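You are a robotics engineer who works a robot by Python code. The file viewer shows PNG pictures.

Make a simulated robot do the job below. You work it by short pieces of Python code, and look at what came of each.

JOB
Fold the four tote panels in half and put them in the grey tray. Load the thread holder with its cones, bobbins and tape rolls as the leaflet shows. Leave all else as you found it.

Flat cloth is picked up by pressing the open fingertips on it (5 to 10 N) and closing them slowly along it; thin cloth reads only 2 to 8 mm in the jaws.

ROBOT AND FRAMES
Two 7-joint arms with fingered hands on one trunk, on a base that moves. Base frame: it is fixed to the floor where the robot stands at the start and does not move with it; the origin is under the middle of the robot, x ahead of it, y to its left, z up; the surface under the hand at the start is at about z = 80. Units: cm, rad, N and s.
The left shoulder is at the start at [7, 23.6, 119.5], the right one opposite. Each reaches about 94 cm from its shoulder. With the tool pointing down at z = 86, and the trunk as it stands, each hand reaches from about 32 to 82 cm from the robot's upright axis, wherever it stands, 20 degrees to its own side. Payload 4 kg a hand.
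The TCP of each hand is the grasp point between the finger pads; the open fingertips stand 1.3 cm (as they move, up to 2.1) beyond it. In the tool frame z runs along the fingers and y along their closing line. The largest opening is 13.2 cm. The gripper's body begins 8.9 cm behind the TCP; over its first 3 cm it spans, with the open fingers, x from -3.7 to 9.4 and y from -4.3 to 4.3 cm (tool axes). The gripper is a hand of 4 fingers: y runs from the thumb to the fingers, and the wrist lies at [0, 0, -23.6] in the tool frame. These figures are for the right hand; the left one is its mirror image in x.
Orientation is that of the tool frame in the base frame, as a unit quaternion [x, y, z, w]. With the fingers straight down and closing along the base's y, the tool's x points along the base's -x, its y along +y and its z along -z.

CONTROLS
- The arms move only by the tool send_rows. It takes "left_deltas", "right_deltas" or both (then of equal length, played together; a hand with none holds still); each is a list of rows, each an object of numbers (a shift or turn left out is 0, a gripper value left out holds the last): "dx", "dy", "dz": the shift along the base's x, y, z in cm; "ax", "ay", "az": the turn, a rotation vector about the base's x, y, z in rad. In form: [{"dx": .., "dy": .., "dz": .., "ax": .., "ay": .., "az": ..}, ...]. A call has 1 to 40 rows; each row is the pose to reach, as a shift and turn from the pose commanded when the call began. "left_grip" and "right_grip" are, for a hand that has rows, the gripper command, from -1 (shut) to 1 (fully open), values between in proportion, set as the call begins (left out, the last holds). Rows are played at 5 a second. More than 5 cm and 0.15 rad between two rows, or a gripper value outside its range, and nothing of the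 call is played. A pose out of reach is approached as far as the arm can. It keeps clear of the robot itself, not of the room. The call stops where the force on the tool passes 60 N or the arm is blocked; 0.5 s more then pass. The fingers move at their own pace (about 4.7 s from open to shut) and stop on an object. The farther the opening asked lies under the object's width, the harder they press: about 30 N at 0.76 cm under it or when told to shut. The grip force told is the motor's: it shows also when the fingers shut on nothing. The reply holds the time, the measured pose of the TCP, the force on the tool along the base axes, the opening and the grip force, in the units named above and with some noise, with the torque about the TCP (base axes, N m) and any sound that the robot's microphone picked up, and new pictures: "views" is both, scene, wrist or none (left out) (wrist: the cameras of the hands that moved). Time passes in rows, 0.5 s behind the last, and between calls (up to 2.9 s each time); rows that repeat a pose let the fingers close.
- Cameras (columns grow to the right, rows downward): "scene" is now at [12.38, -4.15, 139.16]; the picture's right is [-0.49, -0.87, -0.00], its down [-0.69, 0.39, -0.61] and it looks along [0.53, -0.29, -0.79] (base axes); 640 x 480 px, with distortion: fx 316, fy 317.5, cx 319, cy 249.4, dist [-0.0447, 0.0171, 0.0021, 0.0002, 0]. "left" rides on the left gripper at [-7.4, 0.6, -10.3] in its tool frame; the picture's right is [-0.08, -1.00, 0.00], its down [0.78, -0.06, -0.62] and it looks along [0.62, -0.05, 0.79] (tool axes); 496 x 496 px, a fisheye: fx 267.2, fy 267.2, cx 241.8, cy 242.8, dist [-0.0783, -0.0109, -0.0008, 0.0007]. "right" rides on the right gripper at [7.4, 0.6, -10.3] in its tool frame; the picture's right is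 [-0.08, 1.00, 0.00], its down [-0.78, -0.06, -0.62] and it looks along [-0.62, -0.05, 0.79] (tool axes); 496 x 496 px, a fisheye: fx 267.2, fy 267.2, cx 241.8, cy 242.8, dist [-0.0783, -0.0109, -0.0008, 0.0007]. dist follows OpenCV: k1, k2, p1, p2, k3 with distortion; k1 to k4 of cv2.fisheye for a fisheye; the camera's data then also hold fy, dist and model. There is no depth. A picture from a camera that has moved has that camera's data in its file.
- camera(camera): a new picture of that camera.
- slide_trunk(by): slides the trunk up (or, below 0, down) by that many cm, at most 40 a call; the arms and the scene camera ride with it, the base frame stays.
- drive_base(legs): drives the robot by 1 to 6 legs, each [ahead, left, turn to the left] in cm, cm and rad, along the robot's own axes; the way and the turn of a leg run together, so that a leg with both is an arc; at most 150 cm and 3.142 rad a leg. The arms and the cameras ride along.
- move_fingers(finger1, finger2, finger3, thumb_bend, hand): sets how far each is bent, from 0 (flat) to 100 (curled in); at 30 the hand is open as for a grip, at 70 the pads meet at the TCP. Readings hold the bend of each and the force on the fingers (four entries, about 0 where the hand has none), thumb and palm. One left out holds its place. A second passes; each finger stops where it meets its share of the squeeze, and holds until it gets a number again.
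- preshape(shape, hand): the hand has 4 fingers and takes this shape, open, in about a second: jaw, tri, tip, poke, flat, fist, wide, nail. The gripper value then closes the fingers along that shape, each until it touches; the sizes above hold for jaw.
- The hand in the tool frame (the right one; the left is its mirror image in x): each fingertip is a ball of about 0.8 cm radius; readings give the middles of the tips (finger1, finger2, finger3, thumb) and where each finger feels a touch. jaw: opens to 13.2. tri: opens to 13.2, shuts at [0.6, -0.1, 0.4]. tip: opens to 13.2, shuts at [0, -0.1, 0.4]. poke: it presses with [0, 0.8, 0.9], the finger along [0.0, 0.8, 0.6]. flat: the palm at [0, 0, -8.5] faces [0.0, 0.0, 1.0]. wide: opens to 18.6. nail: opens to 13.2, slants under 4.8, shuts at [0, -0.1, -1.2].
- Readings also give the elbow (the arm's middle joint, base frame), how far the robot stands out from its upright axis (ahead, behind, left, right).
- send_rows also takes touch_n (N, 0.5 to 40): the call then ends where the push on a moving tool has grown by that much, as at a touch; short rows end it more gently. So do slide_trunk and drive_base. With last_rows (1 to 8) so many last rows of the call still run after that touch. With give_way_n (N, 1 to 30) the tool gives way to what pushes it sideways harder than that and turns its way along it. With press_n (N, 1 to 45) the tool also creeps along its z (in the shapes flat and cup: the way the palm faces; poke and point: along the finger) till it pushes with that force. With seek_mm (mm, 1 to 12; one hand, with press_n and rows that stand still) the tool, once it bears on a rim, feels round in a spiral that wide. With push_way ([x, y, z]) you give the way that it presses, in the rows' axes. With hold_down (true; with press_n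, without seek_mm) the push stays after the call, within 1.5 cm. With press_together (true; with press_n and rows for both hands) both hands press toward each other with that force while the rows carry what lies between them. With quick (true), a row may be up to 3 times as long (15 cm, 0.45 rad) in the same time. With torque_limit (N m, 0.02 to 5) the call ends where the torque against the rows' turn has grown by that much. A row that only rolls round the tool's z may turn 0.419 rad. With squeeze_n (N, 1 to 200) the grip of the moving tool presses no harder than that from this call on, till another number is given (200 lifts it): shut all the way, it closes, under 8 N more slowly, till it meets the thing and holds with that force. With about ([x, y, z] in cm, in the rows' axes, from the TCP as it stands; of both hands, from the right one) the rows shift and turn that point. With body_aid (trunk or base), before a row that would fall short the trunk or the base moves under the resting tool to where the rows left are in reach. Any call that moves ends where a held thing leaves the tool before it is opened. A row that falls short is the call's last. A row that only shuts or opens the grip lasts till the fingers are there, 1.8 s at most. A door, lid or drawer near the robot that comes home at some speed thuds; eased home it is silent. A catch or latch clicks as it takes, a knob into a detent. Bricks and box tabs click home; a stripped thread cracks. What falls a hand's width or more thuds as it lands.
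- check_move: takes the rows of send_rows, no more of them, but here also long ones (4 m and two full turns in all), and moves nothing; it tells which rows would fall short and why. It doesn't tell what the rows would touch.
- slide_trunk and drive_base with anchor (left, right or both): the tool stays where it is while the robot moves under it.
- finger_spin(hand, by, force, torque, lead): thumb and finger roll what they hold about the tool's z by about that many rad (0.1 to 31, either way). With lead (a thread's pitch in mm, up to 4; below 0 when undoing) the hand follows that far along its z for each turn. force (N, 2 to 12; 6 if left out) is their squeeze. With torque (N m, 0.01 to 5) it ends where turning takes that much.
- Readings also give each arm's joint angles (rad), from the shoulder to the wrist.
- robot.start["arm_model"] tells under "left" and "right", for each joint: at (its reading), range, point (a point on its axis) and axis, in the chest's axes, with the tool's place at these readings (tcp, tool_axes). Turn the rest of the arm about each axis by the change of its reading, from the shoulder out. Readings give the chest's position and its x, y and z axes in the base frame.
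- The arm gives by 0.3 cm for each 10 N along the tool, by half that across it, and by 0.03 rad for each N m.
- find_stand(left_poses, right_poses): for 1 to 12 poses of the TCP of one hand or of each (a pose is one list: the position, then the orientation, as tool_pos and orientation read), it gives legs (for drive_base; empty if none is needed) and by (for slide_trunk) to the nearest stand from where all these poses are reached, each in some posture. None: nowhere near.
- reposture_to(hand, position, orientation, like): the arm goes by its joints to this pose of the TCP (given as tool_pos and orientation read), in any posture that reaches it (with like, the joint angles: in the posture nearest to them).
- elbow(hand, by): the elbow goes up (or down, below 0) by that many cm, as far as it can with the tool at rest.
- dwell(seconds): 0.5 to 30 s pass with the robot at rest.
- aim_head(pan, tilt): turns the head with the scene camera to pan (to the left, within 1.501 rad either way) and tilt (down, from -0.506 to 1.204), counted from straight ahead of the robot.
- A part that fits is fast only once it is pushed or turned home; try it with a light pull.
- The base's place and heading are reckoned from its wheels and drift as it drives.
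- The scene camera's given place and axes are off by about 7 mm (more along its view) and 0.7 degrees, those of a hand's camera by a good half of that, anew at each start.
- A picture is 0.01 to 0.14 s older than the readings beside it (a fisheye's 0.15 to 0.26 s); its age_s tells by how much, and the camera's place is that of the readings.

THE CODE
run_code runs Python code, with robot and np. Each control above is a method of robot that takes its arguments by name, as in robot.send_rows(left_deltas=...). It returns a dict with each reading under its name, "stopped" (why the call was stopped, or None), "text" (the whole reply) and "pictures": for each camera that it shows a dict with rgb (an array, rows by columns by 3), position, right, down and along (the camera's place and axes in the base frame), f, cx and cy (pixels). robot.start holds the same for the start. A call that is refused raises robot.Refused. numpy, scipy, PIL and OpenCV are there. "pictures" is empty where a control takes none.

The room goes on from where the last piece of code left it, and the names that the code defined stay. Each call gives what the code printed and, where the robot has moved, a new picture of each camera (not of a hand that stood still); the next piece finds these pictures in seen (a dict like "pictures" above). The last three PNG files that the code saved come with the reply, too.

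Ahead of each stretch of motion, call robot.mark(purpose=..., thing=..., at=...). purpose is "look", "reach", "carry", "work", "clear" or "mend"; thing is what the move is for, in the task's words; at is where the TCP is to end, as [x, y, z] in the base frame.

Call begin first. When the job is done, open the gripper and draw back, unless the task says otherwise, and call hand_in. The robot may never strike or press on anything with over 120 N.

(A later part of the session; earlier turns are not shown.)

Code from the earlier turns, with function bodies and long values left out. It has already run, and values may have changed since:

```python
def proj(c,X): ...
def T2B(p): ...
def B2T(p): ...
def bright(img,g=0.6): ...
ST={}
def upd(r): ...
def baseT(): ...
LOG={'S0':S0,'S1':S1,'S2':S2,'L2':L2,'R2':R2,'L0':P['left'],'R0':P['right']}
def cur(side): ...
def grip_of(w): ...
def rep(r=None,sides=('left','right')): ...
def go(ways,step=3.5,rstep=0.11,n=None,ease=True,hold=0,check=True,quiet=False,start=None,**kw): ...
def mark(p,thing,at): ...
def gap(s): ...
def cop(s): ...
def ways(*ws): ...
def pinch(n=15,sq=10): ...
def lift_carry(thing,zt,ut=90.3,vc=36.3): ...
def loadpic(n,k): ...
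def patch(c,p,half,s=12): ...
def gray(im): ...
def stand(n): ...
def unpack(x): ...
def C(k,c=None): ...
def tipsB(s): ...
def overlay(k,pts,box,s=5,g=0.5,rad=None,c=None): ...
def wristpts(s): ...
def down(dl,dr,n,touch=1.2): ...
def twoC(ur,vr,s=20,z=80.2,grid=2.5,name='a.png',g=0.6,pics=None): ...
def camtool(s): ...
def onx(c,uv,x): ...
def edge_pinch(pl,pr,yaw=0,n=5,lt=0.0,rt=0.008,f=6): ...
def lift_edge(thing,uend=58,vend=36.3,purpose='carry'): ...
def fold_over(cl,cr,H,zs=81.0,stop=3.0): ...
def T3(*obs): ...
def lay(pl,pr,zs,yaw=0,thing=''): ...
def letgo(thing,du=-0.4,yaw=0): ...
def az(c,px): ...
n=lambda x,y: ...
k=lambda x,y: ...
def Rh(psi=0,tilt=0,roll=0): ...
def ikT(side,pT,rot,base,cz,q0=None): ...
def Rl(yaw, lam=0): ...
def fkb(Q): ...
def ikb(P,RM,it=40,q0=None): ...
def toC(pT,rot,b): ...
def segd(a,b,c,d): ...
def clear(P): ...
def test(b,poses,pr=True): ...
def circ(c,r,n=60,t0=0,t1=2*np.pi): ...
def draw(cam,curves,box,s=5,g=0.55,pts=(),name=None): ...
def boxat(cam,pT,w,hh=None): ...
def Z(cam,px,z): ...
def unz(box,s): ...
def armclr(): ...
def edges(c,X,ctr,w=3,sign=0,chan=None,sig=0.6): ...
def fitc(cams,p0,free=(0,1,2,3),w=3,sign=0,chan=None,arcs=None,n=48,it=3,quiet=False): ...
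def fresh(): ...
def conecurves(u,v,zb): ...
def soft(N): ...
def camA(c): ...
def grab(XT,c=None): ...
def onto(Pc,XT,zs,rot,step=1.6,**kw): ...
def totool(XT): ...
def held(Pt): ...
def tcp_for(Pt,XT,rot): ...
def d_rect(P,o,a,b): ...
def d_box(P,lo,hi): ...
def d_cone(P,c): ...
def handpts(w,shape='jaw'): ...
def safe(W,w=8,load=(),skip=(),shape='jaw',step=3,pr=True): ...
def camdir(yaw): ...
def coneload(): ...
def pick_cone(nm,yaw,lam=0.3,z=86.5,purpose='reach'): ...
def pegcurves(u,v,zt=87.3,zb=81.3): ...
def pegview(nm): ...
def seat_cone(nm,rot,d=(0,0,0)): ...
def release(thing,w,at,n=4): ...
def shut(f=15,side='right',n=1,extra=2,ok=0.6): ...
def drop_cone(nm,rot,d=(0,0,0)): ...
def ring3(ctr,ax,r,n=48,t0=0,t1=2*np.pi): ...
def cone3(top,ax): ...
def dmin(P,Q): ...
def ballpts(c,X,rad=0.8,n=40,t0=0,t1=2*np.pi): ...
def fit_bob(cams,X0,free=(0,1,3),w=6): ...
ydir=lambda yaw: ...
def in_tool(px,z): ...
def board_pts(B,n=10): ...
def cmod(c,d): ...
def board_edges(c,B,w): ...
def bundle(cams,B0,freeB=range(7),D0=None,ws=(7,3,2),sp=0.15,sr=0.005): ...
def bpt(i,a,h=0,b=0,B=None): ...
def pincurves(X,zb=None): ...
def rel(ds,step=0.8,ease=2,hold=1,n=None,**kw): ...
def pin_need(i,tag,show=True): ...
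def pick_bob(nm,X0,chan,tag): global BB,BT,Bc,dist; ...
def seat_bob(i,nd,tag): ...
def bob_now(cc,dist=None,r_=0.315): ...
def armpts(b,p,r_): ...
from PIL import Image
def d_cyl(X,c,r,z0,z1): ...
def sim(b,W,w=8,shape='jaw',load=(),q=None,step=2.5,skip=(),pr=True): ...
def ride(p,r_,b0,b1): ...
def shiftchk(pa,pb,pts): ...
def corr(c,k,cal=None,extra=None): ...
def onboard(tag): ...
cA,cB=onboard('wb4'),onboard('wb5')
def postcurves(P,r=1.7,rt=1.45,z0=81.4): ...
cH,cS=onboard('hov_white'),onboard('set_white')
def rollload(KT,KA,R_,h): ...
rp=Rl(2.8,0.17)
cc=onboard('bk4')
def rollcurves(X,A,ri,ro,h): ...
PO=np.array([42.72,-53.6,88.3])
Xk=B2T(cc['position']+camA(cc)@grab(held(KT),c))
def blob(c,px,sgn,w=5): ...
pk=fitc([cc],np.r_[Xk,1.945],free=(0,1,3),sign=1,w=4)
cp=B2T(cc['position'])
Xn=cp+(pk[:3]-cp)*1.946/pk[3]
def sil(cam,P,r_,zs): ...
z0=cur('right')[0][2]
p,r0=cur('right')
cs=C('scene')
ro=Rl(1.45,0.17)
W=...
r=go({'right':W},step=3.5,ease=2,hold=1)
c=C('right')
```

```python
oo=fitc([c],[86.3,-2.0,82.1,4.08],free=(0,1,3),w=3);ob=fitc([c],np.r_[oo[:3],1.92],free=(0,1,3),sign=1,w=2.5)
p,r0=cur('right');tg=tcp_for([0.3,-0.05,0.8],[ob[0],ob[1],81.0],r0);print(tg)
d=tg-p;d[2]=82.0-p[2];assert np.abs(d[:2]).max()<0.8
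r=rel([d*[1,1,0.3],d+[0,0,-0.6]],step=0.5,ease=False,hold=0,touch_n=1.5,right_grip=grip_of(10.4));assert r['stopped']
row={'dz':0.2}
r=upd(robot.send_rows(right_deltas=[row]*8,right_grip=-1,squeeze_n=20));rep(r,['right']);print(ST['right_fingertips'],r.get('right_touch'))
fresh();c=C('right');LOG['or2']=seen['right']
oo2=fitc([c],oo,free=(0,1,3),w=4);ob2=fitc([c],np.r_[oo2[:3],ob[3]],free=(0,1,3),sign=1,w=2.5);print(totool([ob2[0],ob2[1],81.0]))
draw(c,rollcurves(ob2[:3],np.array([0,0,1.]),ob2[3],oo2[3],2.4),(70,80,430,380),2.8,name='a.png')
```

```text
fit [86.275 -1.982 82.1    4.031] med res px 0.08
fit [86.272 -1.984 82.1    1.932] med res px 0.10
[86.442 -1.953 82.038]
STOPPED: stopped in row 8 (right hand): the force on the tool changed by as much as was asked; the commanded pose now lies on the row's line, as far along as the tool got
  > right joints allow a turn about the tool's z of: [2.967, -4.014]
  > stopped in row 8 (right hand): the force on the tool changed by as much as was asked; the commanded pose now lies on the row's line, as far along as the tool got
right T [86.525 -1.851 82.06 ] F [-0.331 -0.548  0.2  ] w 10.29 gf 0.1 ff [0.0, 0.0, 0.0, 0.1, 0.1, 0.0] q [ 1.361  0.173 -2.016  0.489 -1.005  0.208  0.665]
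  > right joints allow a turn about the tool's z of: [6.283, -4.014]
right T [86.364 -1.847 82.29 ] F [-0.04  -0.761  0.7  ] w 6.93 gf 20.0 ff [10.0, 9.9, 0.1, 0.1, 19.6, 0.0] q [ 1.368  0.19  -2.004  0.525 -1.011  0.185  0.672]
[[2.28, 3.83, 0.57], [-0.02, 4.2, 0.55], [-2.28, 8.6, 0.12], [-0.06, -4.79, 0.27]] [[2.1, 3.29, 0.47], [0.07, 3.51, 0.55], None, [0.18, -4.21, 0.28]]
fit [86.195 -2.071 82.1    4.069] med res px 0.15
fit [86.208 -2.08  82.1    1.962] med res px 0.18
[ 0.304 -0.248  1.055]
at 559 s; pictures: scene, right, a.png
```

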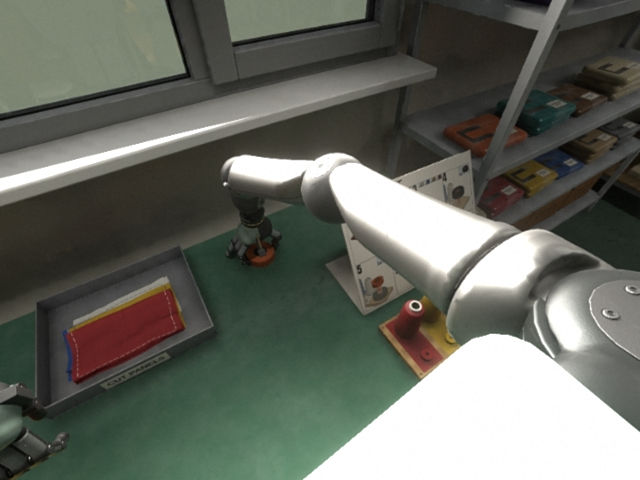

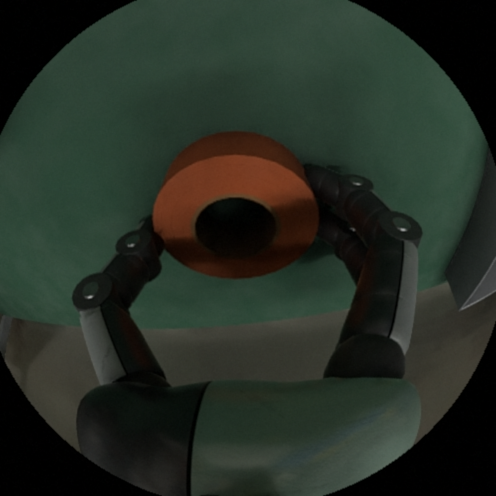

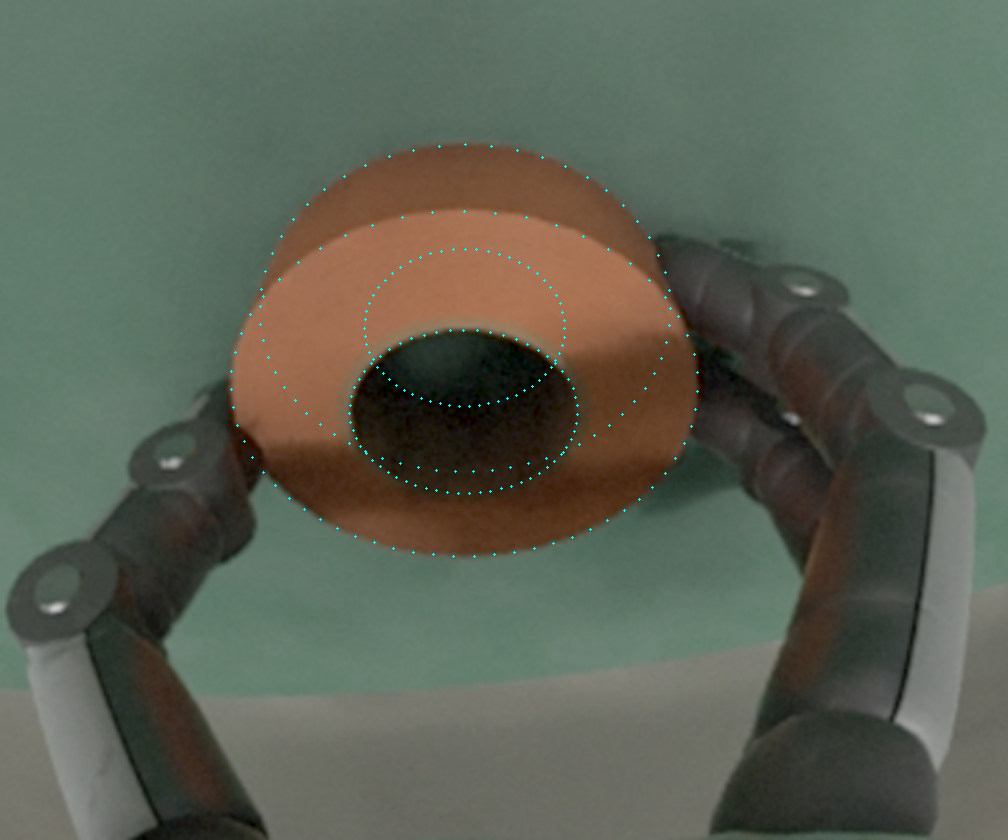

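```python
p,r0=cur('right');cp=B2T(c['position']);Xo=cp+(ob2[:3]-cp)*1.946/ob2[3]
OT=totool(Xo);OA=r0.inv().apply([0,0,1.]);OB=OT-2.4*OA;Oc=grab(Xo,c);print(OT,OA)
# where the black bore was, in told terms, when it was seated
c5=C('right',LOG['bk5']);Kc=grab(Xn,cc);Xb=B2T(c5['position']+camA(c5)@Kc);print('black bore top when seated',Xb)
LD=rollload(OT,OA,4.05,2.4)
hv=tcp_for(OB,[Xb[0],Xb[1],88.3+1.6],rp);print(hv)
W=[(p+[-0.3,0,1.8],r0),([82,-1.8,86.5],r0),([73,-2,90],r0),([59,-3,96.3],Rl(1.6,0.14)),([52.5,-14,98],Rl(1.9,0.12)),([48,-32,98.2],Rl(2.3,0.15)),([44,-48,98],Rl(2.7,0.17)),(hv+[0,0,4.3],rp),(hv,rp)]
sim(tuple(baseT())+(131.7,),[(p,r0)]+W,7,'tri',LD,q=np.array([ST['right_joint angles']]))
mark('carry','orange tape roll',hv-[0,0,6.1])
r=go({'right':W},step=3.2,ease=2,hold=1);fresh();LOG['or3']=seen['right']
co=onboard('or3');c=C('right');print(B2T(co['position']-c['position']))
Xk=B2T(co['position']+camA(co)@Oc)
ok_=fitc([co],np.r_[Xk,1.946],free=(0,1,3),sign=1,w=3);cp=B2T(co['position']);Xo2=cp+(ok_[:3]-cp)*1.946/ok_[3];print('expected',Xk,'seen',Xo2)
for nm,px in [('front',proj(co,T2B(np.array([36.3,-59.05,81.42])))),('back',proj(co,T2B(np.array([49.55,-58.89,81.42]))))]:
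    b_=blob(co,np.ravel(px),1,4);print(nm,Z(co,b_,81.42))
draw(co,rollcurves(Xo2,np.array([0,0,1.]),1.946,4.04,2.4)+postcurves(PO,1.72,1.3)[1:]+[circ([42.8,-53.6,83.8],5.2)],(60,20,420,360),3,name='a.png')
```

```text
[ 0.182 -0.244 -0.114] [-0.165 -0.003 -0.986]
black bore top when seated [ 42.863 -53.854  83.855]
[ 42.703 -53.597  92.418]
margin (0.07, 5.4, 5) {'leaflet': (5.0, 4.8, 34), 'sill': (6.7, 1.0, 61), 'table': (-0.0, 0.0, 22), 'post': (2.4, 9.0, 42), 'red': (3.3, 5.5, 50), 'blue': (3.1, 6.6, 40), 'white': (2.9, 7.3, 38), 'yellow': (3.2, 6.0, 44)} q end [ 0.5  1.8 -1.2  1.3 -0.9  0.6 -1.5]
  > right joints allow a turn about the tool's z of: [4.712, -2.793]
right T [ 42.725 -53.658  92.46 ] F [-0.346 -1.087 -0.1  ] w 6.93 gf 20.4 ff [10.0, 10.0, 0.0, 0.0, 19.5, 0.0] q [ 0.906  1.778 -1.428  1.276 -1.114  0.435 -1.581]
n [47] med px 0.08
[-0.42   0.152  0.181]
fit [ 42.37  -53.727  92.477   1.941] med res px 0.15
expected [ 42.385 -53.714  92.477] seen [ 42.379 -53.707  92.455]
front [ 35.906 -59.205  81.42 ]
back [ 49.793 -58.859  81.42 ]
at 567 s; pictures: scene, right, a.png
```

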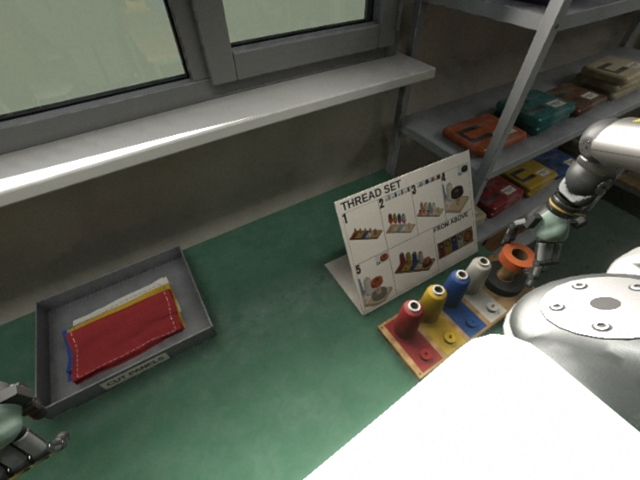

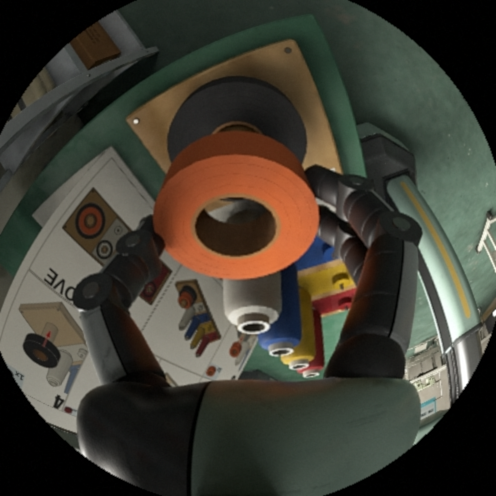

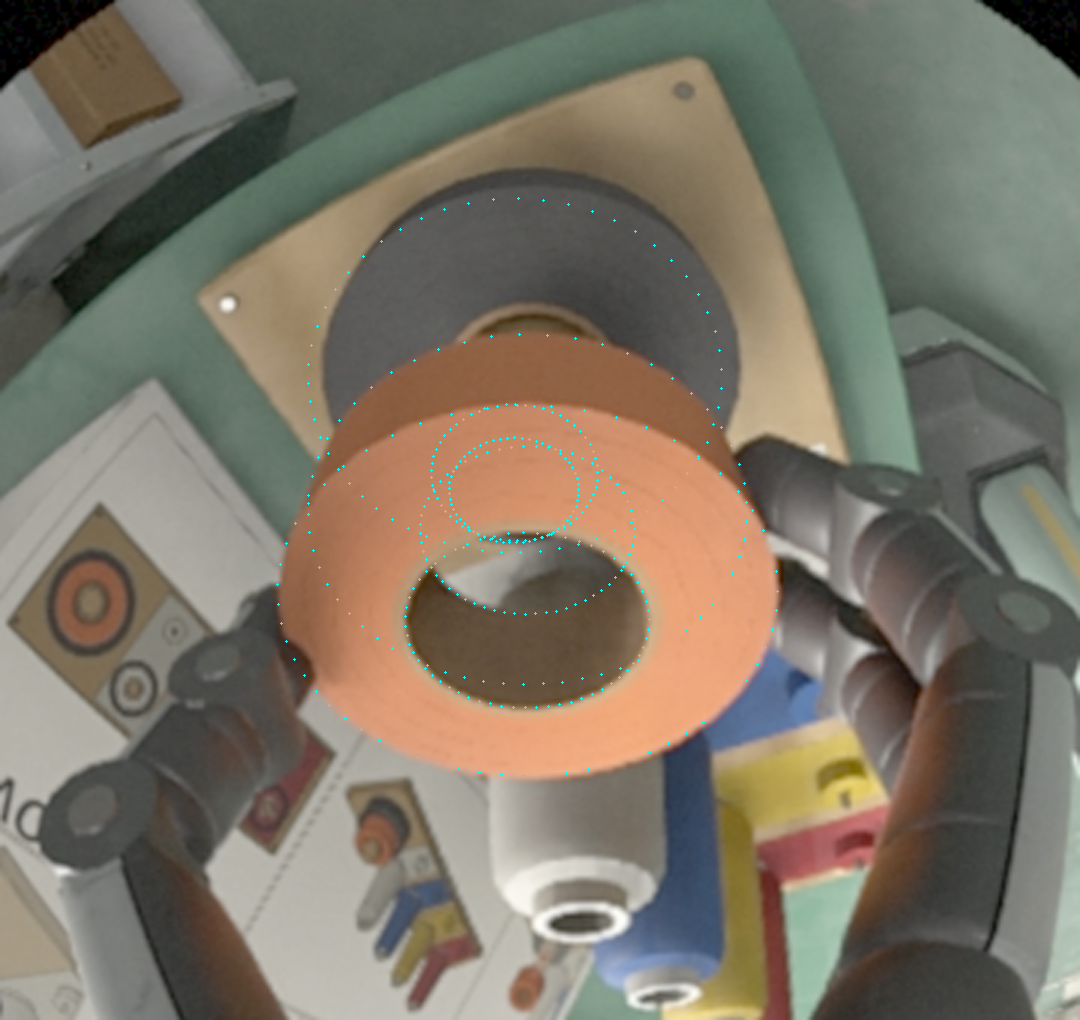

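```python
c4=C('right',LOG['bk4']);c=C('right',LOG['or3'])
S4=[Z(c4,blob(c4,px,1,4),81.42) for px in((289.3,49.7),(136,120))];S3=[Z(c,blob(c,px,1,4),81.42) for px in((288,50),(136,121))]
print(S4,S3)
B4=B2T(c4['position']+camA(c4)@Kc);B3=B2T(c['position']+camA(c)@grab(Xo2,co));print(B4,B3)
need=(B4+[-0.09,-0.08,0]-np.mean(S4,0))-(B3-np.mean(S3,0));print('need',need)
kk=fitc([c],[42.8,-53.9,83.8,5.2],free=(0,1),w=5,arcs=[(3.0,5.9)])
```

```text
[array([ 36.304, -59.319,  81.42 ]), array([ 49.582, -59.087,  81.42 ])] [array([ 36.271, -59.299,  81.42 ]), array([ 49.514, -59.077,  81.42 ])]
[ 42.889 -53.793  92.527] [ 42.854 -53.833  92.321]
need [-0.106 -0.026  0.206]
fit [ 42.587 -54.12   83.8     5.2  ] med res px 1.08
at 567 s; pictures: none, as the robot has not moved
```

```python
z0=cur('right')[0][2]
r=rel([[-0.08,-0.04,-1.0],[-0.08,-0.04,-6.9]],step=0.5,ease=False,hold=0,touch_n=3.5);print('down',cur('right')[0][2]-z0,ST['right_fingertips'],r.get('right_touch'))
fresh();LOG['or4']=seen['right']
Image.fromarray(bright(seen['right']['rgb'])[60:360,90:390] if False else seen['right']['rgb'][60:360,90:390]).resize((990,990),Image.BICUBIC).save('a.png')
```

```text
STOPPED: stopped in row 14 (right hand): the force on the tool changed by as much as was asked; the commanded pose now lies on the row's line, as far along as the tool got
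  > right joints allow a turn about the tool's z of: [4.538, -1.571]
  > stopped in row 14 (right hand): the force on the tool changed by as much as was asked; the commanded pose now lies on the row's line, as far along as the tool got
right T [ 42.672 -53.688  86.45 ] F [ 0.069 -0.188  1.2  ] w 6.9 gf 19.6 ff [10.5, 10.4, 0.0, 0.0, 20.8, 0.1] q [ 0.848  1.695 -1.552  1.218 -0.915  0.471 -1.52 ]
down -6.009999999999991 [[2.28, 3.83, 0.57], [-0.02, 4.2, 0.55], [-2.31, 7.77, 0.35], [-0.06, -4.79, 0.27]] [[2.08, 3.34, 0.46], [0.08, 3.63, 0.52], None, [0.14, -4.19, 0.25]]
at 570 s; pictures: scene, right, a.png
```

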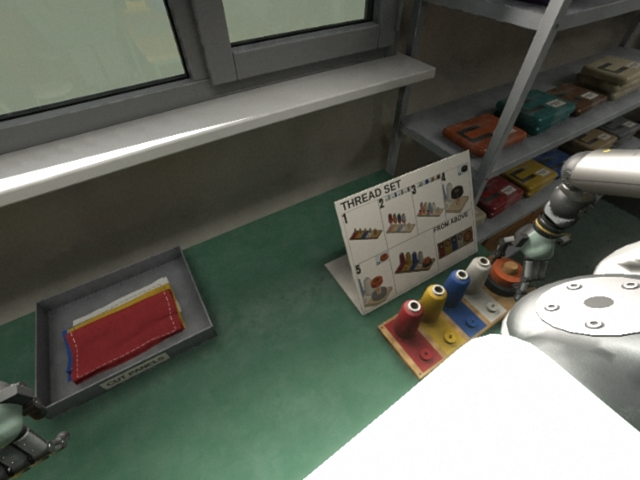

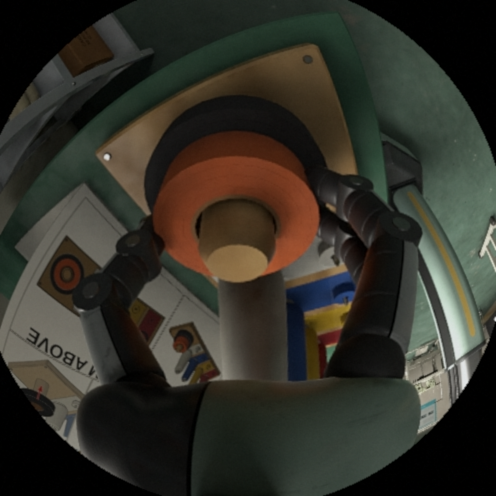

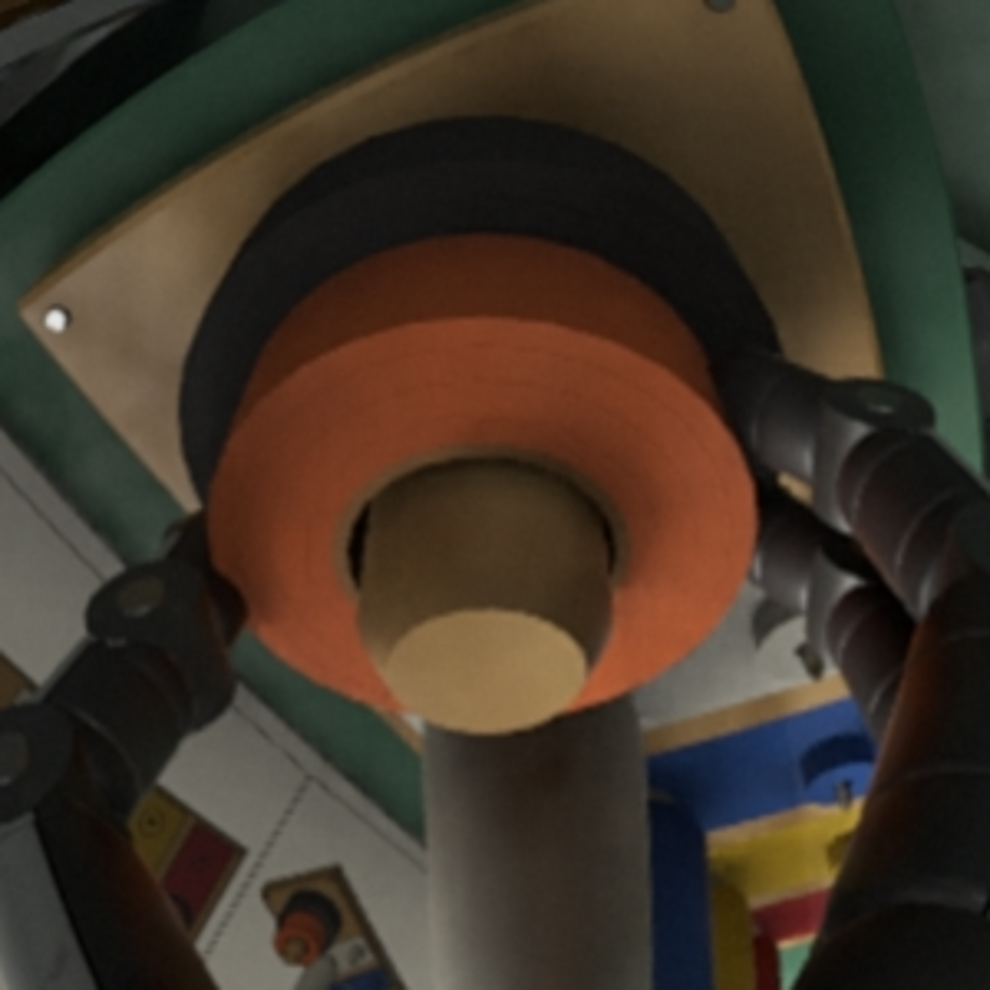

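```python
p,r0=cur('right')
W=[(p+[0,0,5],r0),(p+[-1,-0.5,11],r0),([35,-57,103],r0)]
sim(tuple(baseT())+(131.7,),[(p,r0)]+W,13,'tri',q=np.array([ST['right_joint angles']]))
mark('clear','orange tape roll',W[-1][0])
r=upd(robot.send_rows(right_deltas=[{}]*2,right_grip=grip_of(9.6)));print(ST['right_width'],ST['right_finger forces'])
assert ST['right_width']>8.5 and max(ST['right_finger forces'])<1.5
r=go({'right':W},ease=2,hold=1,right_grip=1);fresh();LOG['end_r']=seen['right'];LOG['end_s']=seen['scene']
Image.fromarray(seen['right']['rgb']).resize((1190,1190),Image.BICUBIC).save('a.png')
Image.fromarray(seen['scene']['rgb'][140:390,320:570]).resize((1250,1250),Image.BICUBIC).save('b.png')
Image.fromarray(seen['scene']['rgb'][230:430,20:240]).resize((1100,1000),Image.BICUBIC).save('c.png')
```

```text
margin (0.32, 2.0, 5) {'leaflet': (4.4, 0.0, 11), 'flap': (5.9, 0.0, 10), 'table': (4.8, 0.0, 7), 'post': (4.4, 0.0, 12), 'white': (7.4, 0.0, 1)} q end [ 0.5  2.  -1.2  1.3 -1.   0.7 -1.6]
9.54 [0.0, 0.0, 0.0, 0.0, 0.0, 0.0]
  > right joints allow a turn about the tool's z of: [4.712, -2.793]
right T [ 35.036 -56.97  102.98 ] F [-0.202 -0.607  0.3  ] w 13.17 gf 0.1 ff [0.0, 0.1, 0.0, 0.0, 0.1, 0.0] q [ 0.721  2.021 -1.258  1.309 -1.215  0.611 -1.731]
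at 574 s; pictures: scene, right, a.png, b.png, c.png
```

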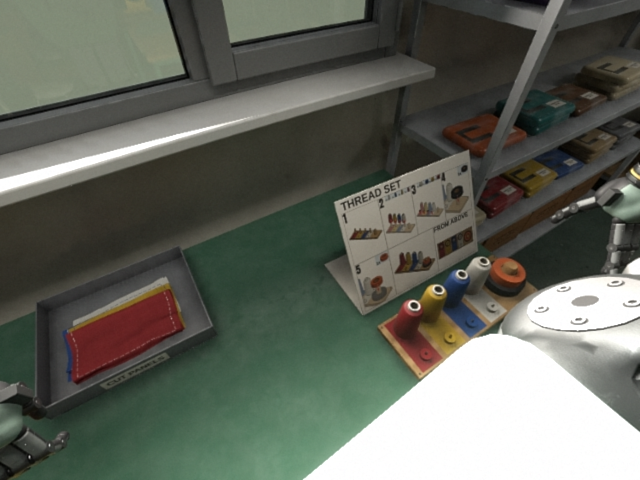

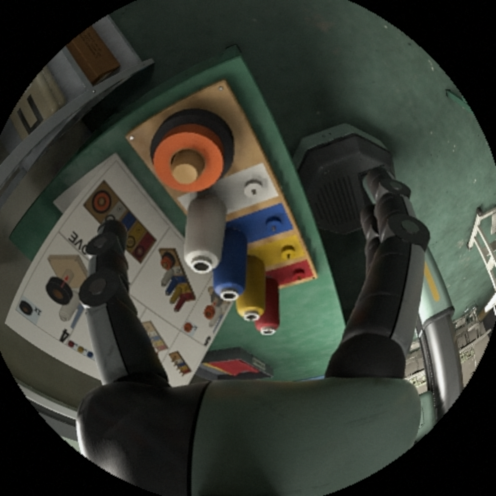

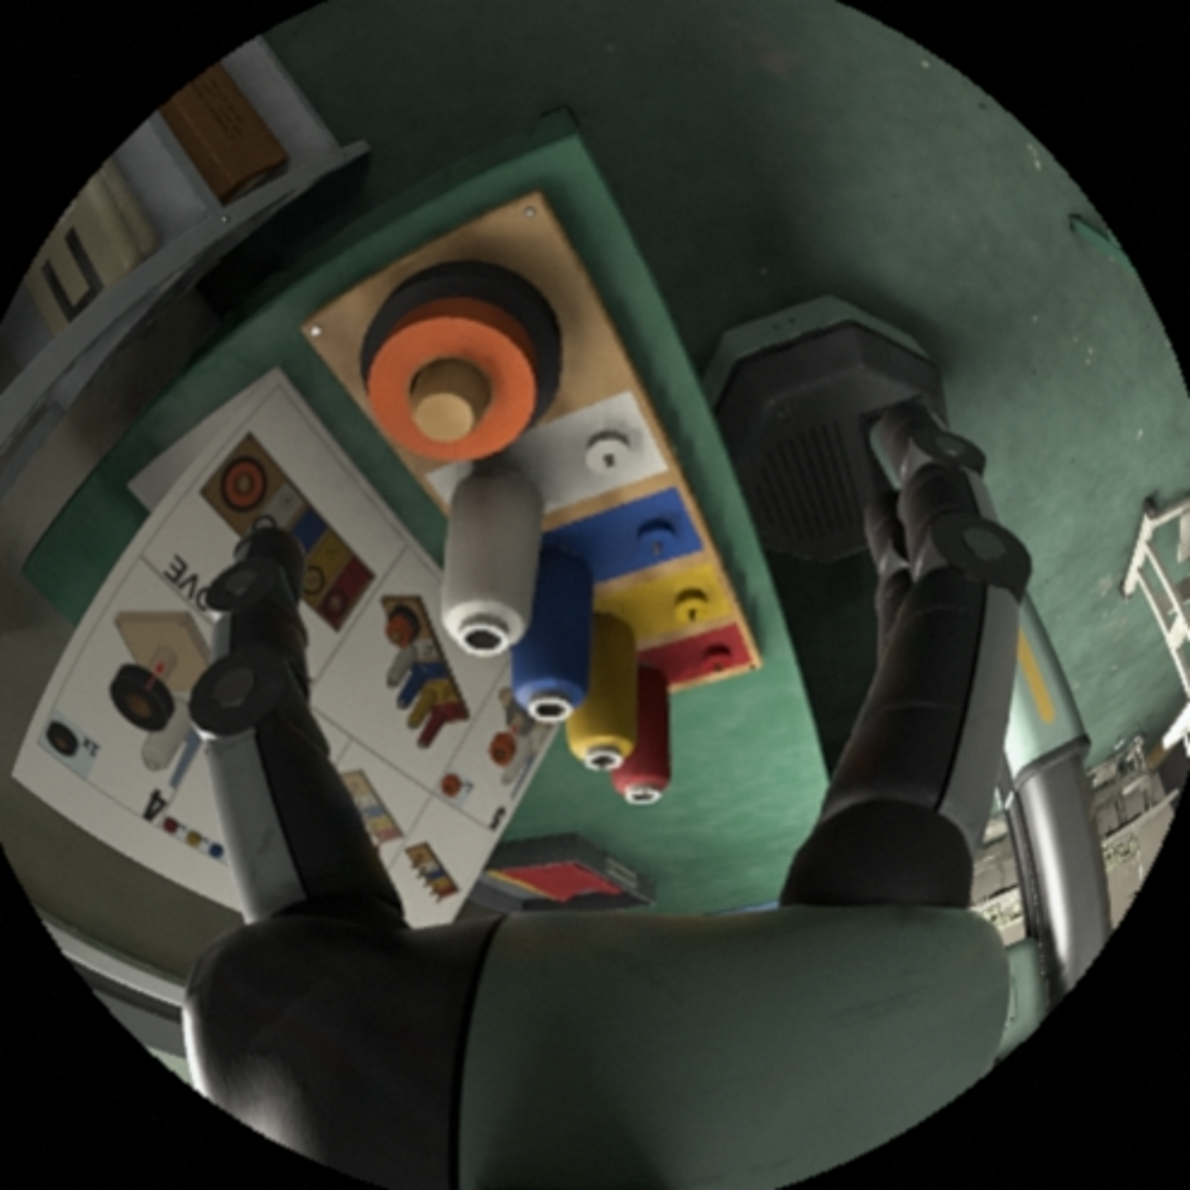

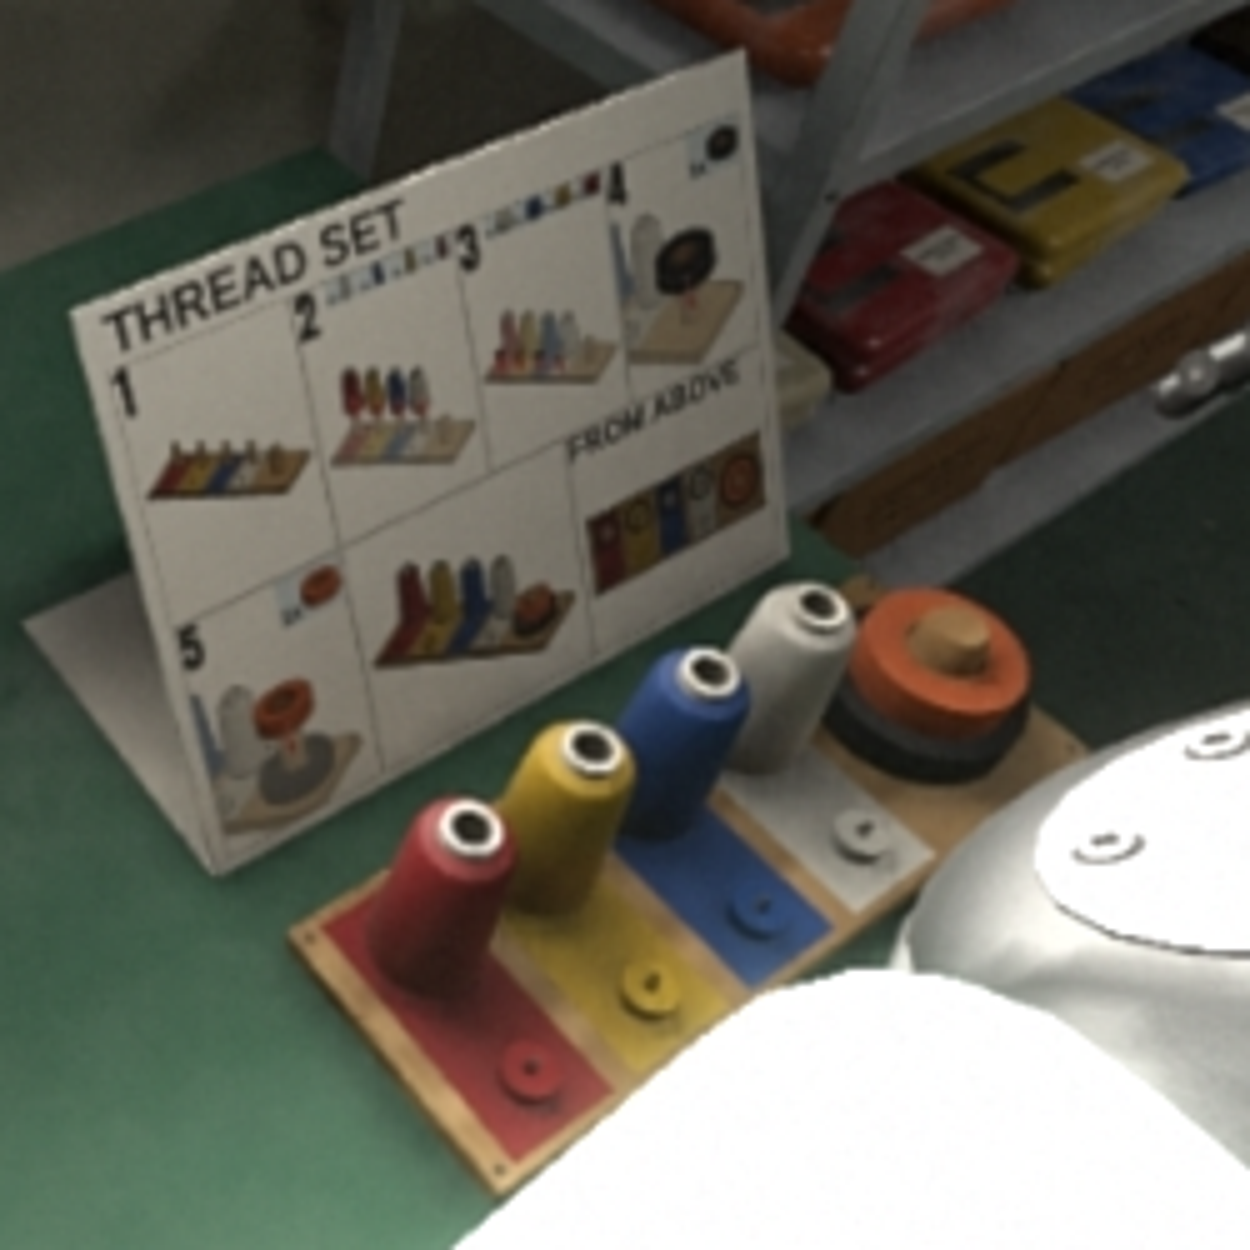

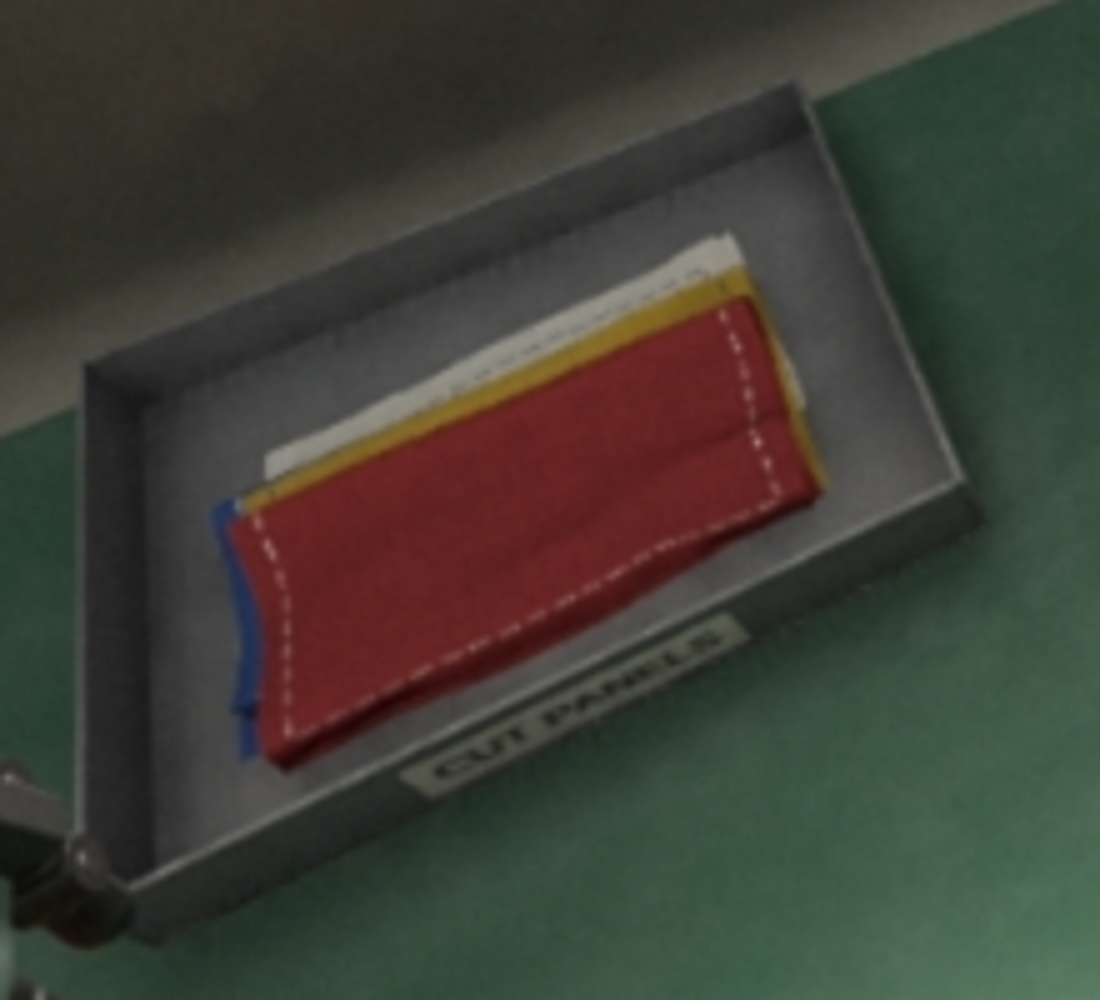

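```python
mark('clear','tote panels',cur('left')[0])
r=upd(robot.send_rows(left_deltas=[{}]*12,left_grip=1));print(ST['left_width'],ST['right_width'],cur('left')[0]);fresh()
c0=C('scene',LOG['S0']);c1=C('scene')
for nm,a,b_,z in [('leaflet top left',(368.5,114.5),(334,201.7),106.6),('leaflet top right',(568.5,102),(468.8,150),106.6),('leaflet bottom left',(371,257),(363.5,315),80.3),('tray front right',(224,218),(212.5,326),84.9),('tray back right',(225,141),(179,246.5),84.9),('board corner',(381,270.5),(377.8,326.5),81.4)]:
    print(nm,np.round(Z(c0,a,z),1),np.round(Z(c1,b_,z),1))
```

```text
13.19 13.17 [55.13  45.121 98.92 ]
leaflet top left [ 68.5 -16.6 106.6] [ 69.3 -16.6 106.6]
leaflet top right [ 67.5 -58.7 106.6] [ 68.5 -58.6 106.6]
leaflet bottom left [ 53.7 -16.6  80.3] [ 54.2 -16.7  80.3]
tray front right [66.8 16.  84.9] [68.2 17.1 84.9]
tray back right [98.2 16.8 84.9] [97.4 17.4 84.9]
board corner [ 49.1 -17.5  81.4] [ 49.4 -17.4  81.4]
at 579 s; pictures: scene, left
```

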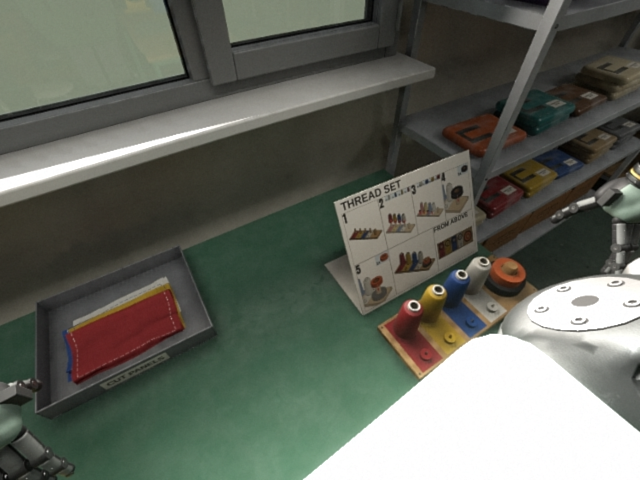

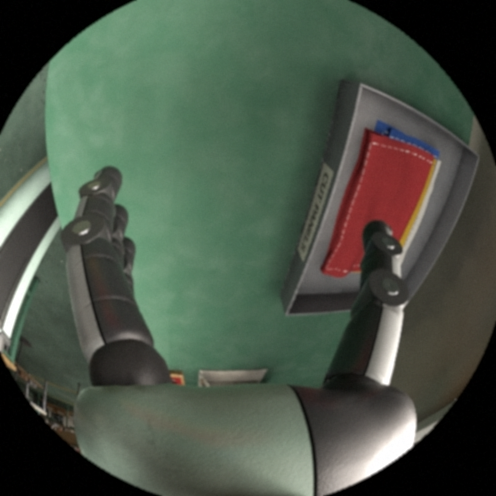

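Request:
hand_in()

```text
Handed in.
```

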